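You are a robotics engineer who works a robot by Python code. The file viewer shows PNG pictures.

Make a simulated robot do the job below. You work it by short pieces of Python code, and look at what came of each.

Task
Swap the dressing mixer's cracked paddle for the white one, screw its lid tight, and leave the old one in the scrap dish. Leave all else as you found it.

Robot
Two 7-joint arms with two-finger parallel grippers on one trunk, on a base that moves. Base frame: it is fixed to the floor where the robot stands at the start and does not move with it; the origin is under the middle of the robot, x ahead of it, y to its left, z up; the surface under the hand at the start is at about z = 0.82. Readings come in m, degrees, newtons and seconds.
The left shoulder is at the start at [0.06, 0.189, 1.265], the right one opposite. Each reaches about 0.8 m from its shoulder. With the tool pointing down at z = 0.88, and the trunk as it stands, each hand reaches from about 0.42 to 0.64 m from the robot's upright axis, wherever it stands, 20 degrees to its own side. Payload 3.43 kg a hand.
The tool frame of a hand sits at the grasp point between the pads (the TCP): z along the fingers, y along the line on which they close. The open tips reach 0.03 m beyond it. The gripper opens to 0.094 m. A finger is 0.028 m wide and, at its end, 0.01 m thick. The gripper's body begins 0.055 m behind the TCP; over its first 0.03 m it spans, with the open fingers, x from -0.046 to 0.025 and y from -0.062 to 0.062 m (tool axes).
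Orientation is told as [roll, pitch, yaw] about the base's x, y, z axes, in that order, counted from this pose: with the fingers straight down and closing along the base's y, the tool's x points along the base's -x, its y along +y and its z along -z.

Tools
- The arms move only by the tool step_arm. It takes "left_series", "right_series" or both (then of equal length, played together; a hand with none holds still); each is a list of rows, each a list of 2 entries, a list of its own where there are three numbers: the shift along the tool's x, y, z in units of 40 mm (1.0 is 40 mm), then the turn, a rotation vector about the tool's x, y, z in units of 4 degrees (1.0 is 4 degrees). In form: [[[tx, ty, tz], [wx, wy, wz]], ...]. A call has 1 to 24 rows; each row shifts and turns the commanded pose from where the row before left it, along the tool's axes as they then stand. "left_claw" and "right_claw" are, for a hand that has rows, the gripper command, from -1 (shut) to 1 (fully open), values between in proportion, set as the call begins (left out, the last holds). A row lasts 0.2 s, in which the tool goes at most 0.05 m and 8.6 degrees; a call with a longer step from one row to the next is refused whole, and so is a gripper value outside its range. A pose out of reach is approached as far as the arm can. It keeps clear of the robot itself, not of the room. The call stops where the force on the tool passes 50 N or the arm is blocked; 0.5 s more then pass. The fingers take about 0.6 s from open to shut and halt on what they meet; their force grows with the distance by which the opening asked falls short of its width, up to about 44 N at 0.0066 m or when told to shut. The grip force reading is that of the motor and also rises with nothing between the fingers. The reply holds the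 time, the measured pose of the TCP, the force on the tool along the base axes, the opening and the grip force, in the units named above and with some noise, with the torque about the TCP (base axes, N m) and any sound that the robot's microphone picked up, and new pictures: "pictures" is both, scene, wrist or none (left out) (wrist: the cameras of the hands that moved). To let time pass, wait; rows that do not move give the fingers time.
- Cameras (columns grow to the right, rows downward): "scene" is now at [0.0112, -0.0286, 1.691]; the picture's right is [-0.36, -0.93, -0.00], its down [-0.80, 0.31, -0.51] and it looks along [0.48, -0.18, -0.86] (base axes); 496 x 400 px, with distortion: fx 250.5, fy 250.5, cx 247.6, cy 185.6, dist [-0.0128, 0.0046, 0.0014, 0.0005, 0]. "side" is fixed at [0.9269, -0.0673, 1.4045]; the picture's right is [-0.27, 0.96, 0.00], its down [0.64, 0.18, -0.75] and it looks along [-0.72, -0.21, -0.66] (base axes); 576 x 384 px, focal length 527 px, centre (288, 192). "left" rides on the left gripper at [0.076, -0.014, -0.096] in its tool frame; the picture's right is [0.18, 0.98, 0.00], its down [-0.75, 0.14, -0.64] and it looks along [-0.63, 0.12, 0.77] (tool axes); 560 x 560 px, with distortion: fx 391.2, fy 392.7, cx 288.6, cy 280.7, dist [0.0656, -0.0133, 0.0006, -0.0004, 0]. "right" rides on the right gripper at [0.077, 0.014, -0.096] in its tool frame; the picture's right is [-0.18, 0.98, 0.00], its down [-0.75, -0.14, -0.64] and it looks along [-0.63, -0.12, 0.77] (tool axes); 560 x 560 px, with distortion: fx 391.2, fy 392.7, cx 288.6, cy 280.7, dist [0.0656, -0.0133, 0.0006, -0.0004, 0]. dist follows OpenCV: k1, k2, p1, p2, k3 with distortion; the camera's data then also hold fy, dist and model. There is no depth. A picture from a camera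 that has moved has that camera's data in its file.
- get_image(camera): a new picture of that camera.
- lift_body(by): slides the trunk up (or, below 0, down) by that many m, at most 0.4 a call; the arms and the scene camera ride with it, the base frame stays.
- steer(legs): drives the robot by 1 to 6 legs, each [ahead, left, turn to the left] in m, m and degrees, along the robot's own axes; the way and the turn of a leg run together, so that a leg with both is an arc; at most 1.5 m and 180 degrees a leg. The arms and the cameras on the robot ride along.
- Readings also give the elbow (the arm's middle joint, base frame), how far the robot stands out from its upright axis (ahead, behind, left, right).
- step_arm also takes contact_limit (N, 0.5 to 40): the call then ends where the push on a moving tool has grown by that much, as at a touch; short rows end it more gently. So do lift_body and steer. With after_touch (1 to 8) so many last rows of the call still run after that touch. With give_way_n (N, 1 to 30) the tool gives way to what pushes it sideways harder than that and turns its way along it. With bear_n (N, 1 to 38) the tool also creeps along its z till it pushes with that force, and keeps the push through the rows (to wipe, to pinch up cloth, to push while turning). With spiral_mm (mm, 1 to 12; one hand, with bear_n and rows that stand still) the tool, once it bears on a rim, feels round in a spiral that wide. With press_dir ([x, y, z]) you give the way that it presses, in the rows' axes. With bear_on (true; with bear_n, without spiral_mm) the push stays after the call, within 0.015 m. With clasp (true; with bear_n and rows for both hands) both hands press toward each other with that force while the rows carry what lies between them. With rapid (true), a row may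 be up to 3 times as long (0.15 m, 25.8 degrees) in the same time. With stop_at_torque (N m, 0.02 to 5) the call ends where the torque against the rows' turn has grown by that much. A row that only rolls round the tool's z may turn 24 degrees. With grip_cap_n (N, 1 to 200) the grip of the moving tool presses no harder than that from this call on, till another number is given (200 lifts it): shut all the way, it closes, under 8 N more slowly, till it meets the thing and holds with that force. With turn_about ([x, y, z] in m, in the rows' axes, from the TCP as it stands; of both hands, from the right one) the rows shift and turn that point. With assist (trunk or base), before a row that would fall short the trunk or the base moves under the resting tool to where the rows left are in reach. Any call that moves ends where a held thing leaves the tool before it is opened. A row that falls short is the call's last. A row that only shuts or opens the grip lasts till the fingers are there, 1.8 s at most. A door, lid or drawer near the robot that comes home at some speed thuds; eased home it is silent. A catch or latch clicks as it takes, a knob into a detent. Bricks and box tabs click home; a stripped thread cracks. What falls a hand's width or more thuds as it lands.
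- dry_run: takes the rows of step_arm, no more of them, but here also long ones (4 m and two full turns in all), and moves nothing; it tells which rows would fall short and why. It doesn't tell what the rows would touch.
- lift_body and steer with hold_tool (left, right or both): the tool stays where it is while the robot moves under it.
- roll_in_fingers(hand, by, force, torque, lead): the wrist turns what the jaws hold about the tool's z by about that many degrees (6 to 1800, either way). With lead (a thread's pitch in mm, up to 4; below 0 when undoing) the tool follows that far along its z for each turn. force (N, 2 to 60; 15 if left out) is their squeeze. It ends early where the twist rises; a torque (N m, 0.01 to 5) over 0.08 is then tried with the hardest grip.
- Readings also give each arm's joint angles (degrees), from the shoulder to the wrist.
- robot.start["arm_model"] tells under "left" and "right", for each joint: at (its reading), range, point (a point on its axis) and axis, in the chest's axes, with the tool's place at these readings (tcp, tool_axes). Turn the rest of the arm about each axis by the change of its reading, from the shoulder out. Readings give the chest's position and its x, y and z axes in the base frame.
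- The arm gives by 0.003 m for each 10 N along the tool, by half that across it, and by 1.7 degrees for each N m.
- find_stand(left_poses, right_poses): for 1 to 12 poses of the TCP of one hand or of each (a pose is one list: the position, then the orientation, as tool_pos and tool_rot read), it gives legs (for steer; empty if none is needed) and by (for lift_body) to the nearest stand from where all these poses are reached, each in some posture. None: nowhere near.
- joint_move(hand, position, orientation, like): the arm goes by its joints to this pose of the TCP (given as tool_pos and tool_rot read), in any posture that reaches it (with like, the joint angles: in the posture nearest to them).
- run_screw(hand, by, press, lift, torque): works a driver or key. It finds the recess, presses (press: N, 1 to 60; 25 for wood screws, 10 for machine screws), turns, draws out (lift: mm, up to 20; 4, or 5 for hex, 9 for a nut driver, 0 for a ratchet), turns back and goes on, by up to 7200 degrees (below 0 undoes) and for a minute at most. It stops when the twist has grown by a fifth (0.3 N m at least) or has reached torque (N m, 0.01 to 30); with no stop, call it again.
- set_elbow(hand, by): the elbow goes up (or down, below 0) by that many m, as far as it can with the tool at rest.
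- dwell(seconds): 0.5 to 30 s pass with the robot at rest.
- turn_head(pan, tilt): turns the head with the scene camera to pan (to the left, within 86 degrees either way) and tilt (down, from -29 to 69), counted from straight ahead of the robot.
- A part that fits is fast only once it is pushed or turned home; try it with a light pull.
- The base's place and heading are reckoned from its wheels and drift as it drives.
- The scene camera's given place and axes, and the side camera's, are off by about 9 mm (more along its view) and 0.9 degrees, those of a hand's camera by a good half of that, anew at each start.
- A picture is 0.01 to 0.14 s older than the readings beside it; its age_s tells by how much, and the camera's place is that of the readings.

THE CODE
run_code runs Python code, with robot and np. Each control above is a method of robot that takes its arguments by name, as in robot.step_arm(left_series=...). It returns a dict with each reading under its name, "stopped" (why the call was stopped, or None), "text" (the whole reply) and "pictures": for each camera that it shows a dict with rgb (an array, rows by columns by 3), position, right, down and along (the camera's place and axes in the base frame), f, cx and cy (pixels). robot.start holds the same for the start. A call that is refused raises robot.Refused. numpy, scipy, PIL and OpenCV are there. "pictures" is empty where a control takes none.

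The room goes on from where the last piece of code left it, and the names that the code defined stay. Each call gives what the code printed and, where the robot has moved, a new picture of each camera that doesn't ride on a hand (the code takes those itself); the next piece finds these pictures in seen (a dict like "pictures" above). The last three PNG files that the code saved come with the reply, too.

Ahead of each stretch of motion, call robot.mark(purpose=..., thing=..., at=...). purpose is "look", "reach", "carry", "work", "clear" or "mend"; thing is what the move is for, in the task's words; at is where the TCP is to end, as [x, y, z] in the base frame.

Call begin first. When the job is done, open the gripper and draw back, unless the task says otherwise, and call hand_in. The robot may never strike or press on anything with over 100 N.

Request:
begin()

```text
The code runs in /workdir/runs/start0.
t: 0.0
left_tool_pos: [0.3459, -0.0581, 1.0066]
left_tool_rot: [0.1, 0.0, 0.0]
left_ft_force: [-0.2, 0.4, -0.7]
left_moment: [0.02, 0.03, -0.03]
left_opening: 0.0941
left_grasp_force: 0.1
left_joint angles: [-40.8, 35.3, 21.9, 101.2, 0.0, 21.6, 40.8]
left_elbow: [0.2473, 0.0305, 1.4513]
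right_tool_pos: [0.2462, -0.3328, 1.0493]
right_tool_rot: [0.1, 0.1, 0.0]
right_ft_force: [0.4, -0.2, -0.2]
right_moment: [-0.03, -0.01, 0.0]
right_opening: 0.094
right_grasp_force: 0.0
right_joint angles: [37.6, 9.3, 32.5, 129.2, -0.1, 9.0, -37.5]
right_elbow: [0.1885, -0.2853, 1.5131]
trunk travel left (down, up): [-0.837, 0.153]
robot x, y, heading: [-0.0005, -0.0003, 0.1]
stands out: [0.4, 0.23, 0.28, 0.395]
chest position: [-0.0001, 0.0, 1.2647]
chest axes: [[1.0, 0.0, -0.001], [0.0, 1.0, 0.0013], [0.001, -0.0013, 1.0]]
head pan, tilt: [-20.9, 59.1]
at 0 s; pictures: scene, side
```

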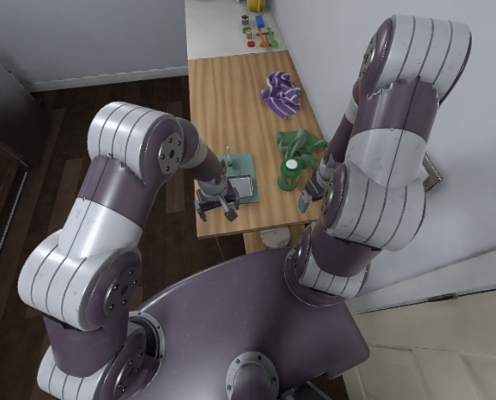

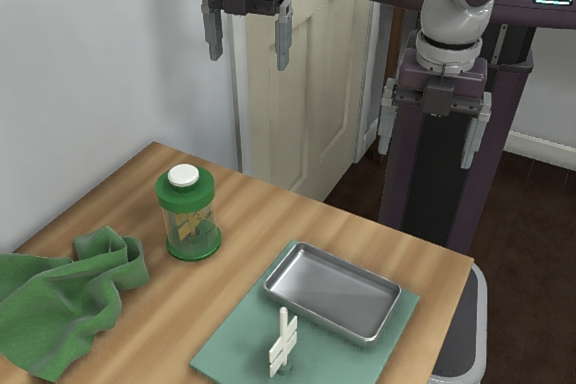

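```python
from PIL import Image
import cv2, json
print(robot.start.keys())
print(robot.start['text'])
print(robot.start['arm_model'])
P={}
for c in ['scene','side','left','right']:
    r=robot.get_image(camera=c)
    P[c]=r['pictures'][c]
    print(c,{k:v for k,v in P[c].items() if k!='rgb'})
def crop(p,box,s,fn):
    im=Image.fromarray(p['rgb']).crop(box)
    im=im.resize((int(im.width*s),int(im.height*s)),Image.BICUBIC); im.save(fn)
crop(P['side'],(130,140,440,384),4,'a.png')
crop(P['left'],(0,0,560,560),2,'b.png')
crop(P['right'],(0,0,560,560),2,'c.png')
```

```text
dict_keys(['stopped', 'text', 't', 'left_tool_pos', 'left_tool_rot', 'left_ft_force', 'left_moment', 'left_opening', 'left_grasp_force', 'left_joint angles', 'left_elbow', 'right_tool_pos', 'right_tool_rot', 'right_ft_force', 'right_moment', 'right_opening', 'right_grasp_force', 'right_joint angles', 'right_elbow', 'trunk travel left (down, up)', 'robot x, y, heading', 'stands out', 'chest position', 'chest axes', 'head pan, tilt', 'pictures', 'arm_model'])
t: 0.0
left_tool_pos: [0.3459, -0.0581, 1.0066]
left_tool_rot: [0.1, 0.0, 0.0]
left_ft_force: [-0.2, 0.4, -0.7]
left_moment: [0.02, 0.03, -0.03]
left_opening: 0.0941
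left_grasp_force: 0.1
left_joint angles: [-40.8, 35.3, 21.9, 101.2, 0.0, 21.6, 40.8]
left_elbow: [0.2473, 0.0305, 1.4513]
right_tool_pos: [0.2462, -0.3328, 1.0493]
right_tool_rot: [0.1, 0.1, 0.0]
right_ft_force: [0.4, -0.2, -0.2]
right_moment: [-0.03, -0.01, 0.0]
right_opening: 0.094
right_grasp_force: 0.0
right_joint angles: [37.6, 9.3, 32.5, 129.2, -0.1, 9.0, -37.5]
right_elbow: [0.1885, -0.2853, 1.5131]
trunk travel left (down, up): [-0.837, 0.153]
robot x, y, heading: [-0.0005, -0.0003, 0.1]
stands out: [0.4, 0.23, 0.28, 0.395]
chest position: [-0.0001, 0.0, 1.2647]
chest axes: [[1.0, 0.0, -0.001], [0.0, 1.0, 0.0013], [0.001, -0.0013, 1.0]]
head pan, tilt: [-20.9, 59.1]
{'left': {'at': [-40.77, 35.28, 21.93, 101.16, 0.02, 21.61, 40.75], 'range': [[-129.0, 129.0], [-18.0, 155.0], [-26.0, 95.0], [2.0, 147.0], [-164.0, 164.0], [-115.0, 55.0], [-172.0, 172.0]], 'point': [[0.0588, 0.1903, -0.0998], [0.0587, 0.1904, 0.0002], [0.128, 0.1307, 0.13], [0.2432, 0.0313, 0.187], [0.2919, -0.0106, 0.1195], [0.3434, -0.0551, -0.0514], [0.3435, -0.0552, -0.1214]], 'axis': [[-0.001, 0.0013, 1.0], [0.6531, 0.7573, -0.0003], [0.6531, 0.7573, -0.0003], [0.6531, 0.7573, -0.0003], [-0.2801, 0.2419, 0.929], [0.6528, 0.7575, -0.0004], [-0.0012, 0.0016, 1.0]], 'slides': [False, False, False, False, False, False, False], 'tcp': [0.3436, -0.0555, -0.2564], 'tool_axes': [[-1.0, 0.0, -0.0012], [0.0, 1.0, -0.0016], [0.0012, -0.0016, -1.0]]}, 'right': {'at': [37.55, 9.27, 32.54, 129.2, -0.07, 8.98, -37.48], 'range': [[-129.0, 129.0], [-18.0, 155.0], [-26.0, 95.0], [2.0, 147.0], [-164.0, 164.0], [-115.0, 55.0], [-172.0, 172.0]], 'point': [[0.0588, -0.1874, -0.0993], [0.0587, -0.1872, 0.0007], [0.0788, -0.2026, 0.1574], [0.1831, -0.2828, 0.2528], [0.2211, -0.312, 0.1728], [0.244, -0.3297, -0.0088],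 [0.2441, -0.3299, -0.0788]], 'axis': [[0.001, -0.0013, -1.0], [0.6095, 0.7928, -0.0004], [0.6095, 0.7928, -0.0004], [0.6095, 0.7928, -0.0004], [0.1249, -0.0965, -0.9875], [0.6085, 0.7936, -0.0006], [0.001, -0.0015, -1.0]], 'slides': [False, False, False, False, False, False, False], 'tcp': [0.2442, -0.3301, -0.2138], 'tool_axes': [[-1.0, 0.0, -0.001], [0.0, 1.0, -0.0015], [0.001, -0.0015, -1.0]]}}
scene {'position': array([ 0.0112, -0.0286,  1.691 ]), 'right': array([-3.563e-01, -9.344e-01, -8.000e-04]), 'down': array([-0.802 ,  0.3063, -0.5129]), 'along': array([ 0.4794, -0.1821, -0.8585]), 'f': 250.5, 'cx': 247.6, 'cy': 185.6, 'fy': 250.5, 'dist': array([-0.0128,  0.0046,  0.0014,  0.0005,  0.    ]), 'model': 'radial', 'age_s': 0.042}
side {'position': array([ 0.9269, -0.0673,  1.4045]), 'right': array([-0.2749,  0.9615,  0.    ]), 'down': array([ 0.6366,  0.1821, -0.7494]), 'along': array([-0.7205, -0.206 , -0.6621]), 'f': 526.8, 'cx': 288.0, 'cy': 192.0, 'age_s': 0.05}
left {'position': array([ 0.2689, -0.0716,  1.1039]), 'right': array([-1.853e-01,  9.827e-01,  1.000e-04]), 'down': array([0.7542, 0.142 , 0.6411]), 'along': array([ 0.63  ,  0.1189, -0.7675]), 'f': 391.2, 'cx': 288.6, 'cy': 280.7, 'fy': 392.7, 'dist': array([ 0.0656, -0.0133,  0.0006, -0.0004,  0.    ]), 'model': 'radial', 'age_s': 0.025}
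right {'position': array([ 0.1689, -0.3183,  1.1463]), 'right': array([1.838e-01, 9.830e-01, 5.000e-04]), 'down': array([ 0.7551, -0.1415,  0.6403]), 'along': array([ 0.6294, -0.1173, -0.7682]), 'f': 391.2, 'cx': 288.6, 'cy': 280.7, 'fy': 392.7, 'dist': array([ 0.0656, -0.0133,  0.0006, -0.0004,  0.    ]), 'model': 'radial', 'age_s': 0.039}
at 0 s; pictures: a.png, b.png, c.png
```

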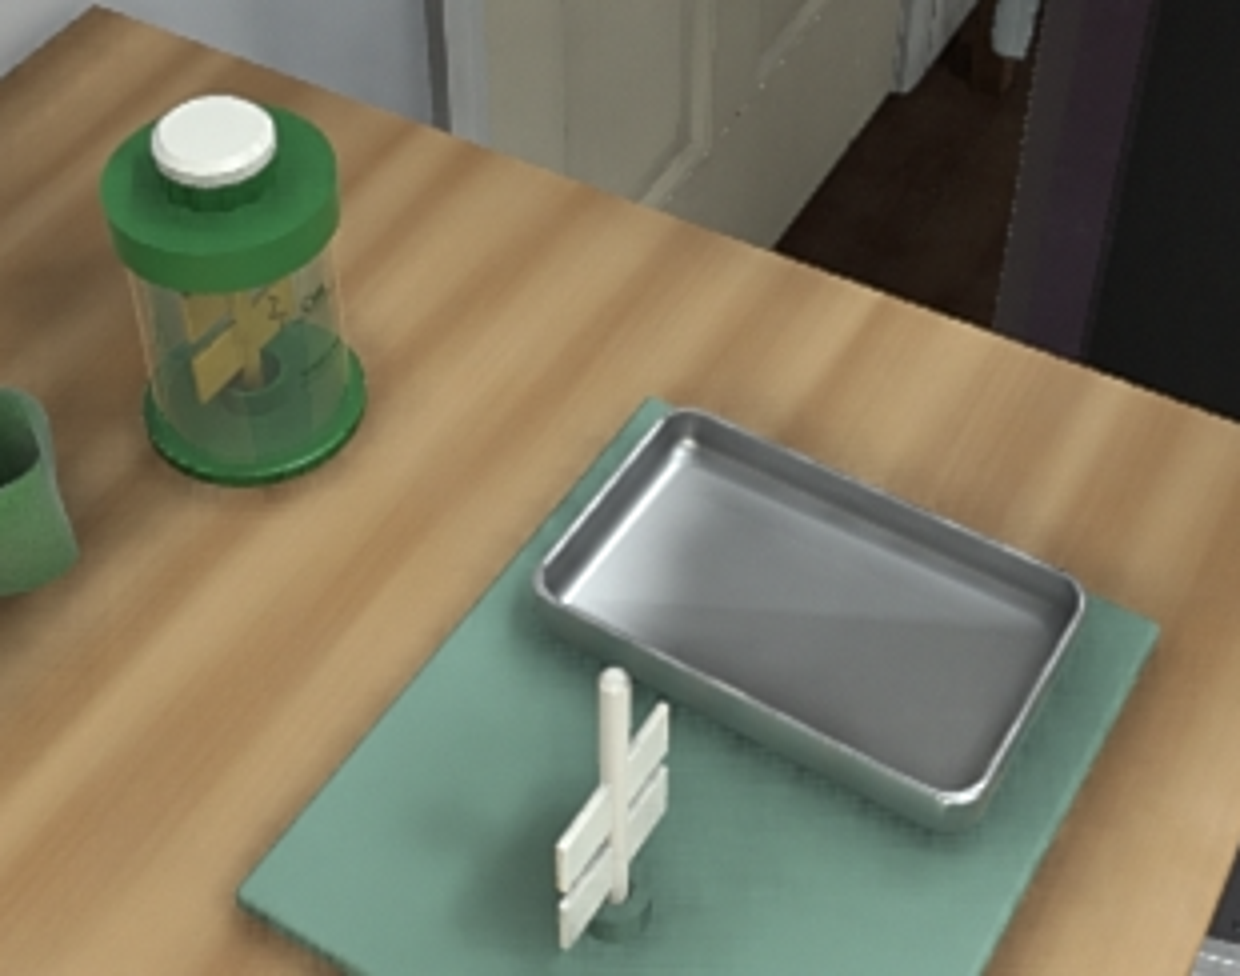

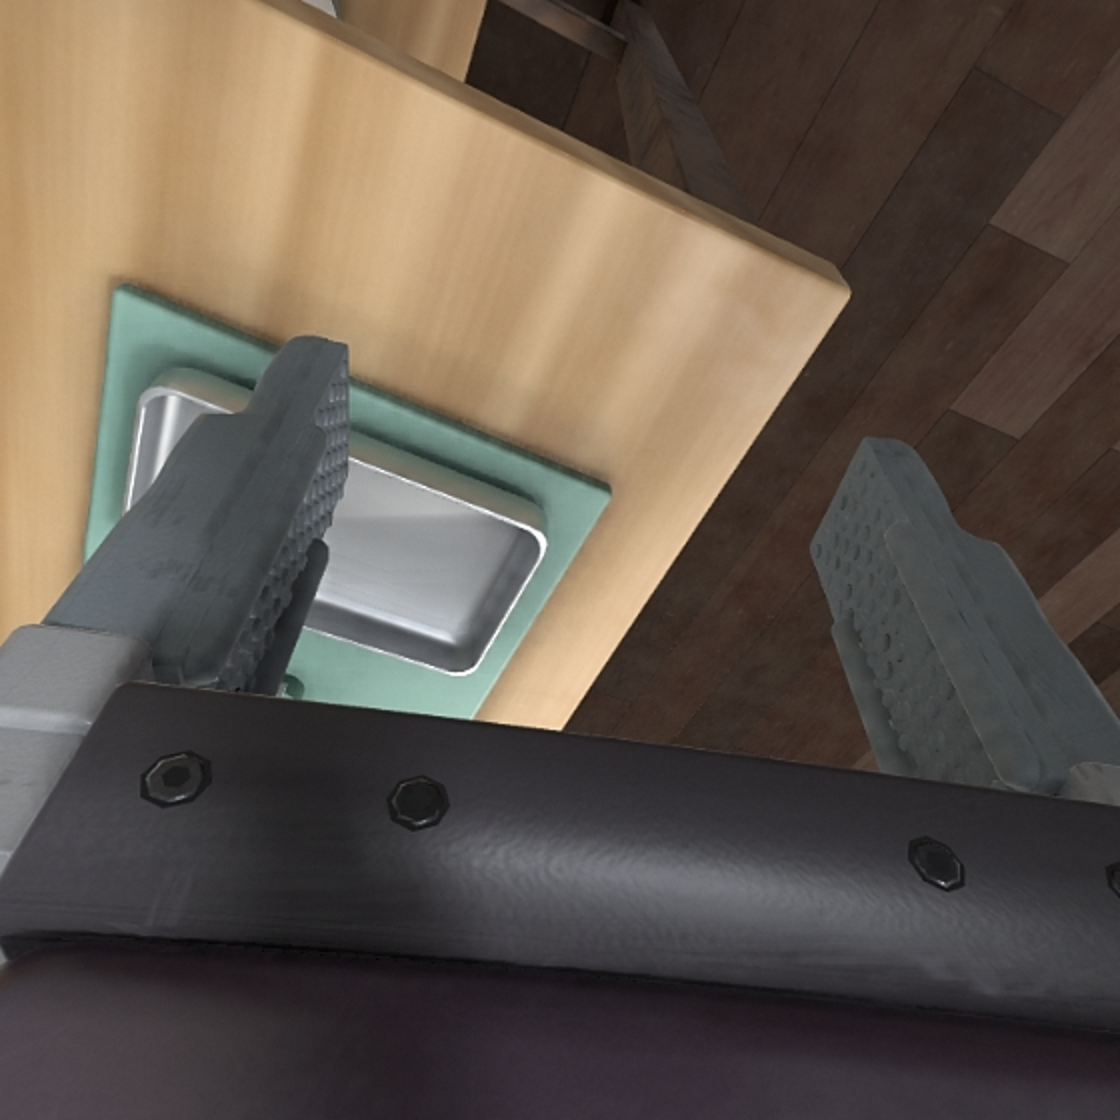

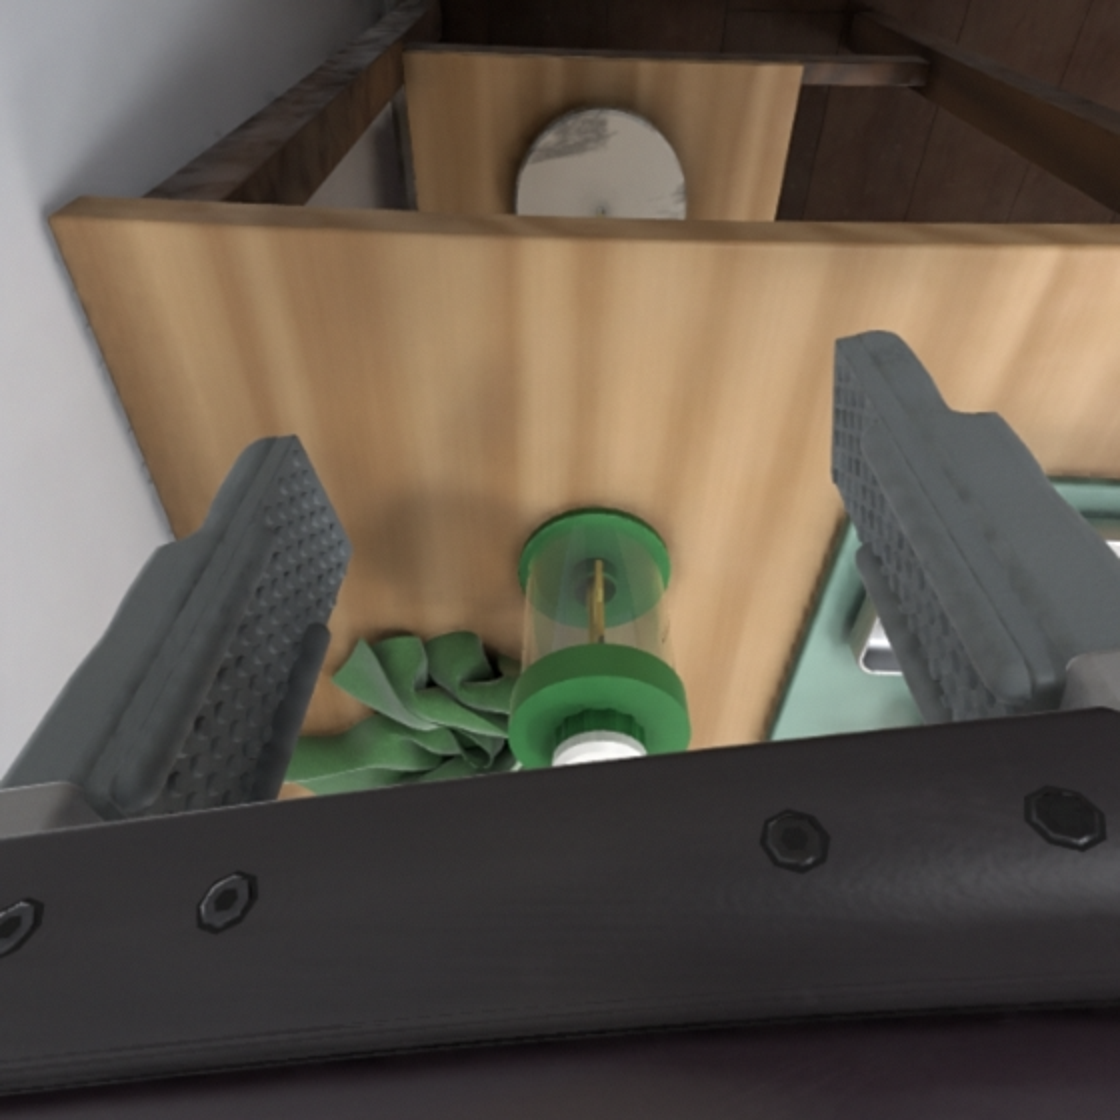

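```python
from PIL import ImageDraw
from scipy.spatial.transform import Rotation as Rot
def avg(cam,n=6):
    L=[robot.get_image(camera=cam)['pictures'][cam] for _ in range(n)]
    p=dict(L[-1]); p['rgb']=np.mean([l['rgb'].astype(float) for l in L],0).round().astype(np.uint8)
    for k in ['position','right','down','along']: p[k]=np.mean([l[k] for l in L],0)
    return p
def K(p): return np.array([[p['f'],0,p['cx']],[0,p.get('fy',p['f']),p['cy']],[0,0,1.]])
def RR(p): return np.array([p['right'],p['down'],p['along']],float)
def ray(p,u,v):
    x=cv2.undistortPoints(np.array([[[u,v]]],float),K(p),np.array(p.get('dist',np.zeros(5)),float))[0,0]
    d=RR(p).T@np.array([x[0],x[1],1]); return np.array(p['position'],float),d/np.linalg.norm(d)
def onz(p,u,v,z):
    o,d=ray(p,u,v); return o+d*(z-o[2])/d[2]
def proj(p,X):
    X=np.atleast_2d(np.array(X,float)); c=(X-p['position'])@RR(p).T
    uv,_=cv2.projectPoints(c,np.zeros(3),np.zeros(3),K(p),np.array(p.get('dist',np.zeros(5)),float)); return uv[:,0]
def tri(obs):
    A=np.zeros((3,3));b=np.zeros(3);L=[]
    for p,u,v in obs:
        o,d=ray(p,u,v);M=np.eye(3)-np.outer(d,d);A+=M;b+=M@o;L.append((o,M))
    X=np.linalg.solve(A,b); return X,[round(float(np.linalg.norm(M@(X-o))),4) for o,M in L]
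def view(p,box,s,fn,curves=(),grid=10,gain=1):
    im=Image.fromarray(np.clip(p['rgb']*float(gain),0,255).astype(np.uint8)).crop(box); im=im.resize((int(im.width*s),int(im.height*s)),Image.BICUBIC)
    d=ImageDraw.Draw(im)
    f=lambda u,v:((u+.5-box[0])*s,(v+.5-box[1])*s)
    if grid:
        for u in range((box[0]//grid+1)*grid,box[2],grid):
            x,_=f(u,0); d.line([(x,0),(x,8)],fill='red'); d.text((x+2,8),str(u),fill='red')
        for v in range((box[1]//grid+1)*grid,box[3],grid):
            _,y=f(0,v); d.line([(0,y),(8,y)],fill='red'); d.text((10,y-4),str(v),fill='red')
    for C in curves:
        for u,v in proj(p,C):
            x,y=f(u,v); d.ellipse([x-1,y-1,x+1,y+1],fill='red')
    im.save(fn)
def circ(c,r,n=60):
    a=np.linspace(0,2*np.pi,n,endpoint=False); return np.array(c)+np.c_[r*np.cos(a),r*np.sin(a),0*a]
for c in P: P[c]=avg(c)
view(P['side'],(140,155,240,270),10,'a.png')
view(P['scene'],(190,130,330,250),8,'b.png')
view(P['right'],(235,240,365,395),7,'c.png')
```

```text
at 0 s; pictures: a.png, b.png, c.png
```

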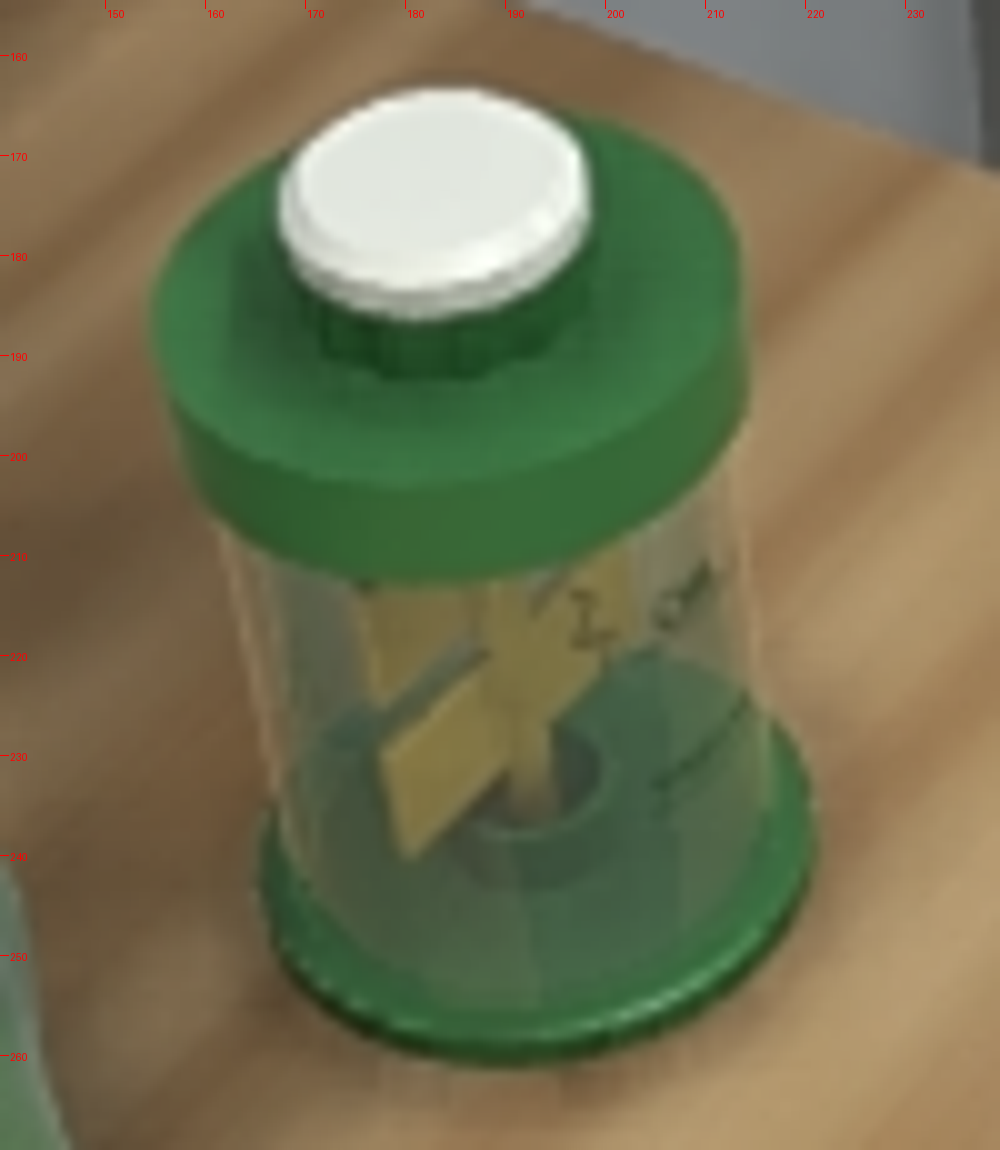

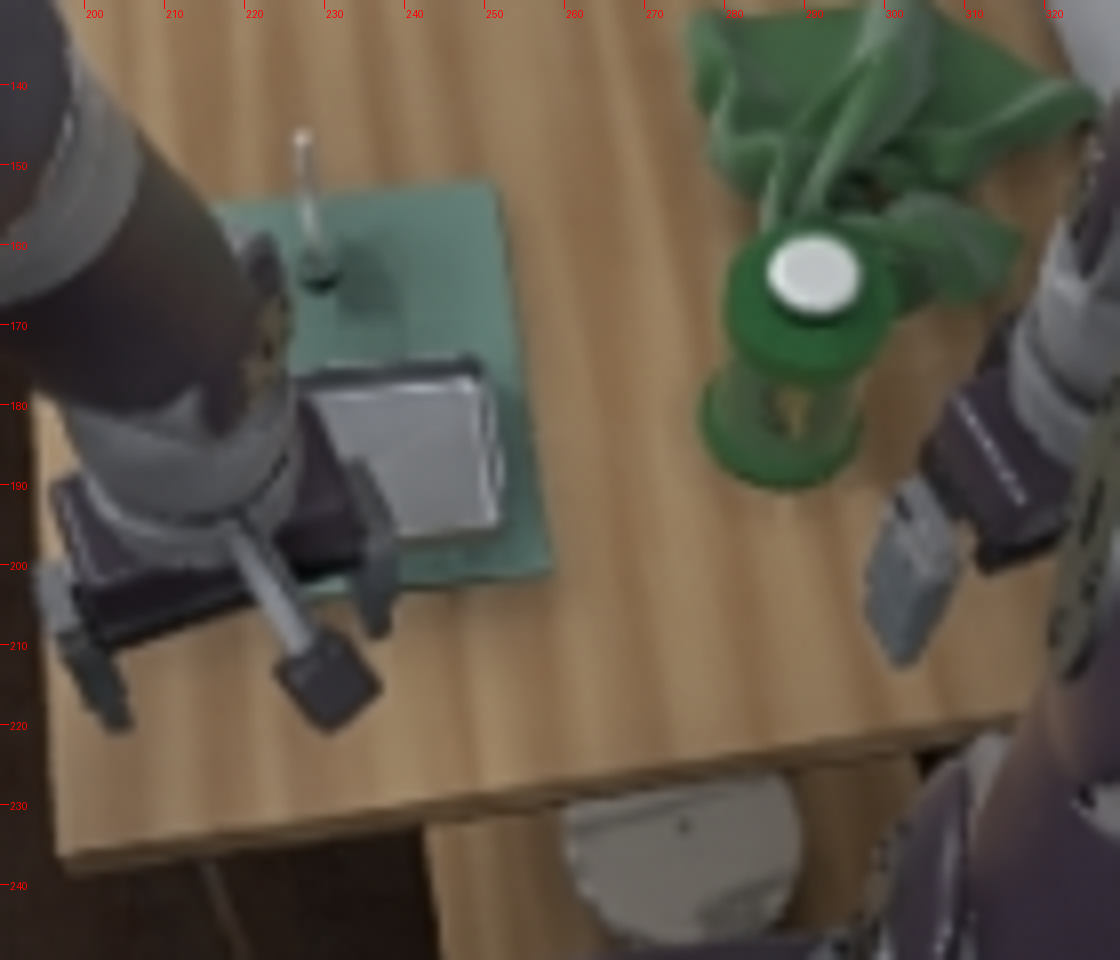

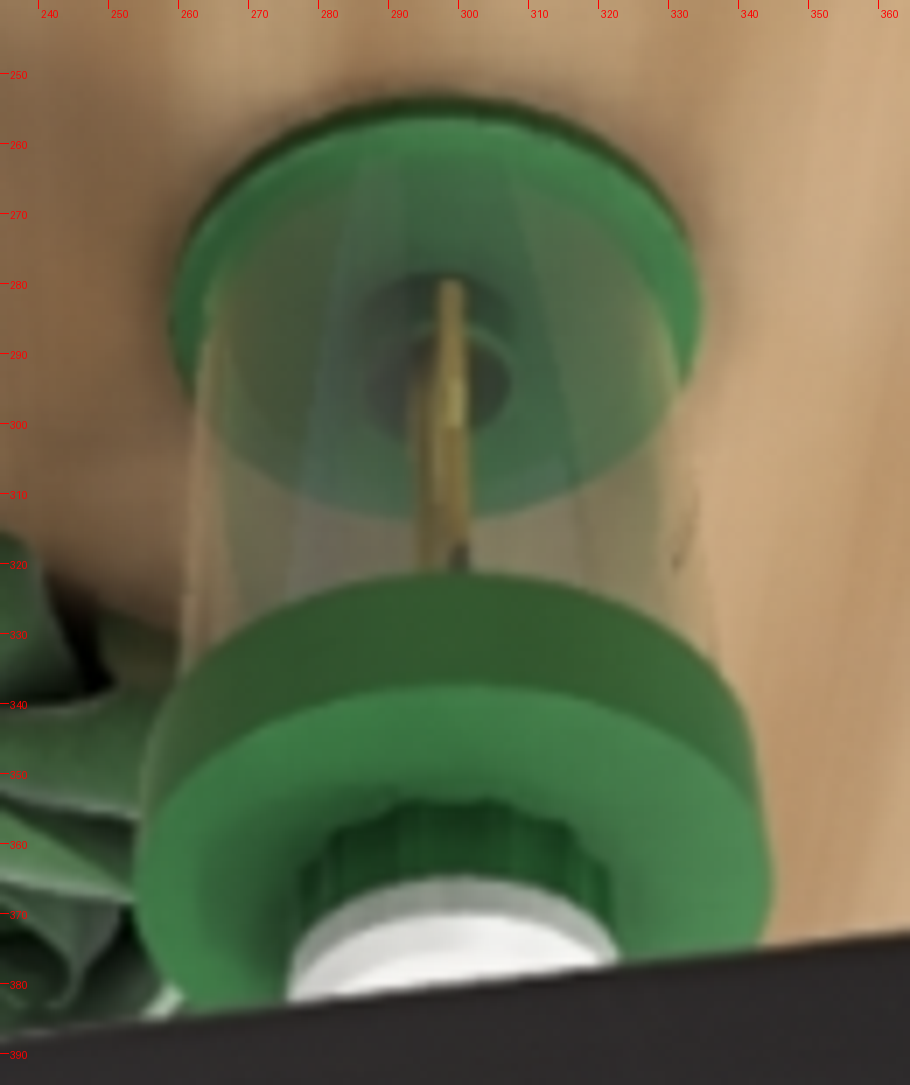

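```python
np.set_printoptions(precision=4,suppress=True)
S,C,L_,R_=P['side'],P['scene'],P['left'],P['right']
print('knob top',tri([(S,182.7,173),(C,291.4,163.3)]))
print('lid top',tri([(S,184,184),(C,290.7,166.5),(R_,299,368.5)]))
print('base top',tri([(S,193.2,238.8),(C,287,181),(R_,296.8,285)]))
print('socket top',tri([(S,192.3,231.5),(R_,297,294.3)]))
print('table corner',tri([(S,474,258.5),(C,196.8,236.5),(L_,425,147)]))
print('table corner2',tri([(S,154,141.5),(R_,24,109)]))
print('mat corner',tri([(S,292.5,239),(C,258.3,200.6),(L_,58,145)]))
print('mat corner2',tri([(S,419.5,296.5),(L_,305.5,246.5)]))
print('mat corner3',tri([(S,189.5,364),(C,251,152.3)]))
print('paddle top',tri([(S,283.3,309),(C,227.2,146.5)]))
print('holder',tri([(S,284.5,366.5),(C,229.5,162.5)]))
view(S,(240,295,330,384),12,'a.png')
view(L_,(100,290,200,370),10,'b.png')
view(S,(0,120,576,384),2.5,'c.png',grid=20)
```

```text
knob top (array([ 0.4462, -0.3556,  0.9634]), [0.0061, 0.0061])
lid top (array([ 0.4435, -0.3588,  0.9383]), [0.0057, 0.0081, 0.0049])
base top (array([ 0.4441, -0.3594,  0.8312]), [0.0063, 0.0112, 0.0074])
socket top (array([ 0.438 , -0.3576,  0.8408]), [0.0021, 0.0021])
table corner (array([0.3605, 0.044 , 0.8238]), [0.0087, 0.0098, 0.0026])
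table corner2 (array([ 0.227 , -0.5304,  0.8256]), [0.0032, 0.0032])
mat corner (array([ 0.4064, -0.2142,  0.8337]), [0.0048, 0.0114, 0.0072])
mat corner2 (array([ 0.4556, -0.0195,  0.8276]), [0.0021, 0.0021])
mat corner3 (array([ 0.6377, -0.2773,  0.8371]), [0.0055, 0.0055])
paddle top (array([ 0.6115, -0.1684,  0.9525]), [0.006, 0.006])
holder (array([ 0.6141, -0.1691,  0.8453]), [0.0083, 0.0083])
at 0 s; pictures: a.png, b.png, c.png
```

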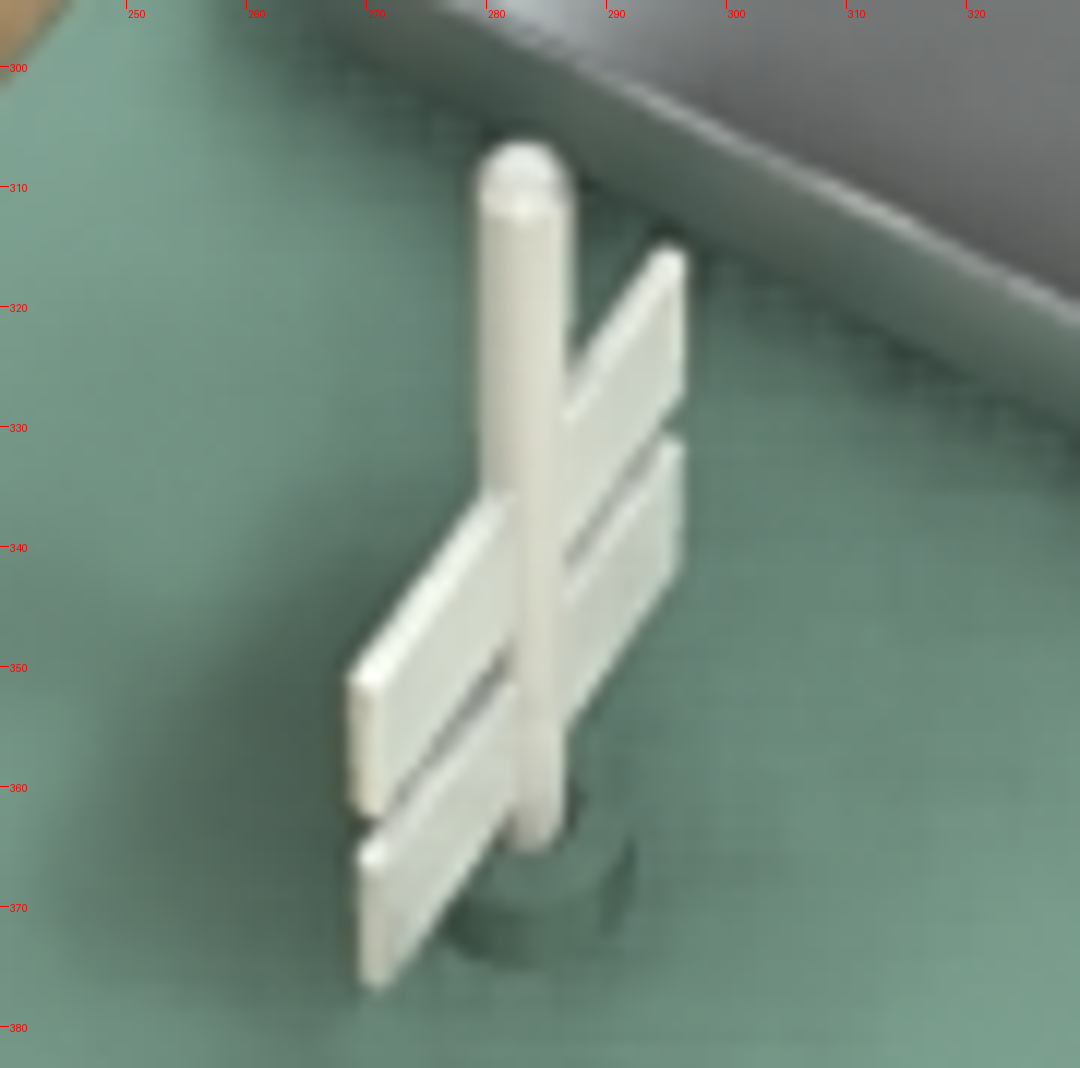

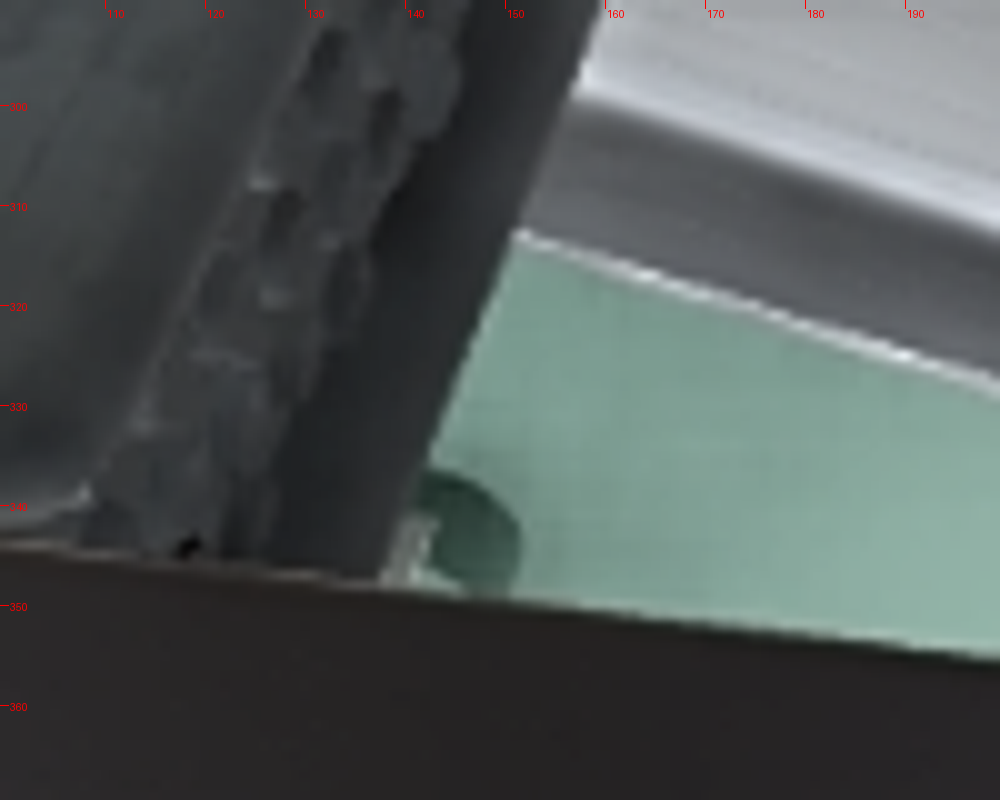

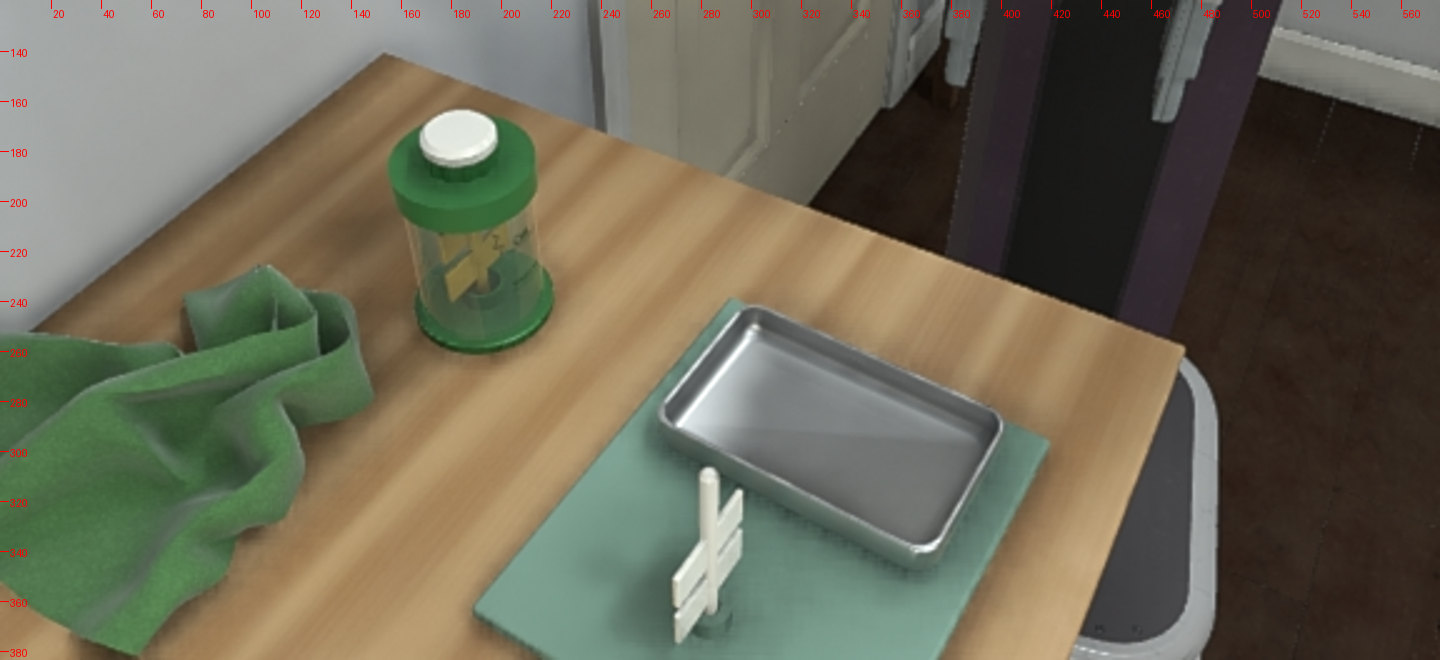

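```python
def tiles(items,fn,h=14,s=12,cols=4):
    W=2*h*s; rows=(len(items)+cols-1)//cols
    out=Image.new('RGB',(W*cols,W*rows))
    for i,it in enumerate(items):
        p,u,v=it[:3]; u=int(round(u));v=int(round(v))
        box=(u-h,v-h,u+h,v+h)
        im=Image.fromarray(p['rgb']).crop(box).resize((W,W),Image.BICUBIC); d=ImageDraw.Draw(im)
        for k in range(-h,h):
            if (u+k)%5==0: x=(k+h+.5)*s; d.line([(x,0),(x,8)],fill='red'); d.text((x+2,8),str(u+k),fill='red')
            if (v+k)%5==0: y=(k+h+.5)*s; d.line([(0,y),(8,y)],fill='red'); d.text((10,y-4),str(v+k),fill='red')
        x=(it[1]-box[0]+.5)*s;y=(it[2]-box[1]+.5)*s
        d.ellipse([x-2,y-2,x+2,y+2],fill='red'); d.rectangle([0,0,W-1,W-1],outline='black')
        out.paste(im,((i%cols)*W,(i//cols)*W))
    out.save(fn)
tiles([(S,474,258.5),(C,196.8,236.5),(L_,425,147),(S,154,141.5),(R_,24,109),(S,292.5,239),(C,258.3,200.6),(L_,58,145),(S,419.5,296.5),(L_,305.5,246.5),(S,189.5,364),(C,251,152.3)],'a.png')
st=robot.start
tips=[]
for h in ['left','right']:
    for sy in (-1,1):
        X=np.array(st[h+'_tool_pos'])+[0,sy*0.052,-0.03]; tips.append(X)
it=[(S,*proj(S,X)[0]) for X in tips]+[(C,*proj(C,X)[0]) for X in tips]
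print([i[1:] for i in it])
tiles(it,'b.png')
it=[(L_,*proj(L_,X)[0]) for X in tips[:2]]+[(R_,*proj(R_,X)[0]) for X in tips[2:]]
print([i[1:] for i in it])
tiles(it,'c.png',h=40,s=7,cols=2)
```

```text
[(np.float64(375.88008783353916), np.float64(149.75888152837481)), (np.float64(455.03194925624007), np.float64(162.91943031227694)), (np.float64(211.24192177568), np.float64(60.456617524835025)), (np.float64(275.88487065318196), np.float64(69.52421669389395)), (np.float64(234.09155094860148), np.float64(208.80097747358644)), (np.float64(202.15747873199584), np.float64(219.73685423432963)), (np.float64(330.4585702430204), np.float64(201.21735254452702)), (np.float64(299.5424925058376), np.float64(212.46062960909416))]
[(np.float64(143.00857750776137), np.float64(199.41446235616002)), (np.float64(416.69788044129643), np.float64(244.16865094172675)), (np.float64(157.4614096849524), np.float64(245.9392421980095)), (np.float64(430.7093879188782), np.float64(201.7019593926235))]
at 0 s; pictures: a.png, b.png, c.png
```

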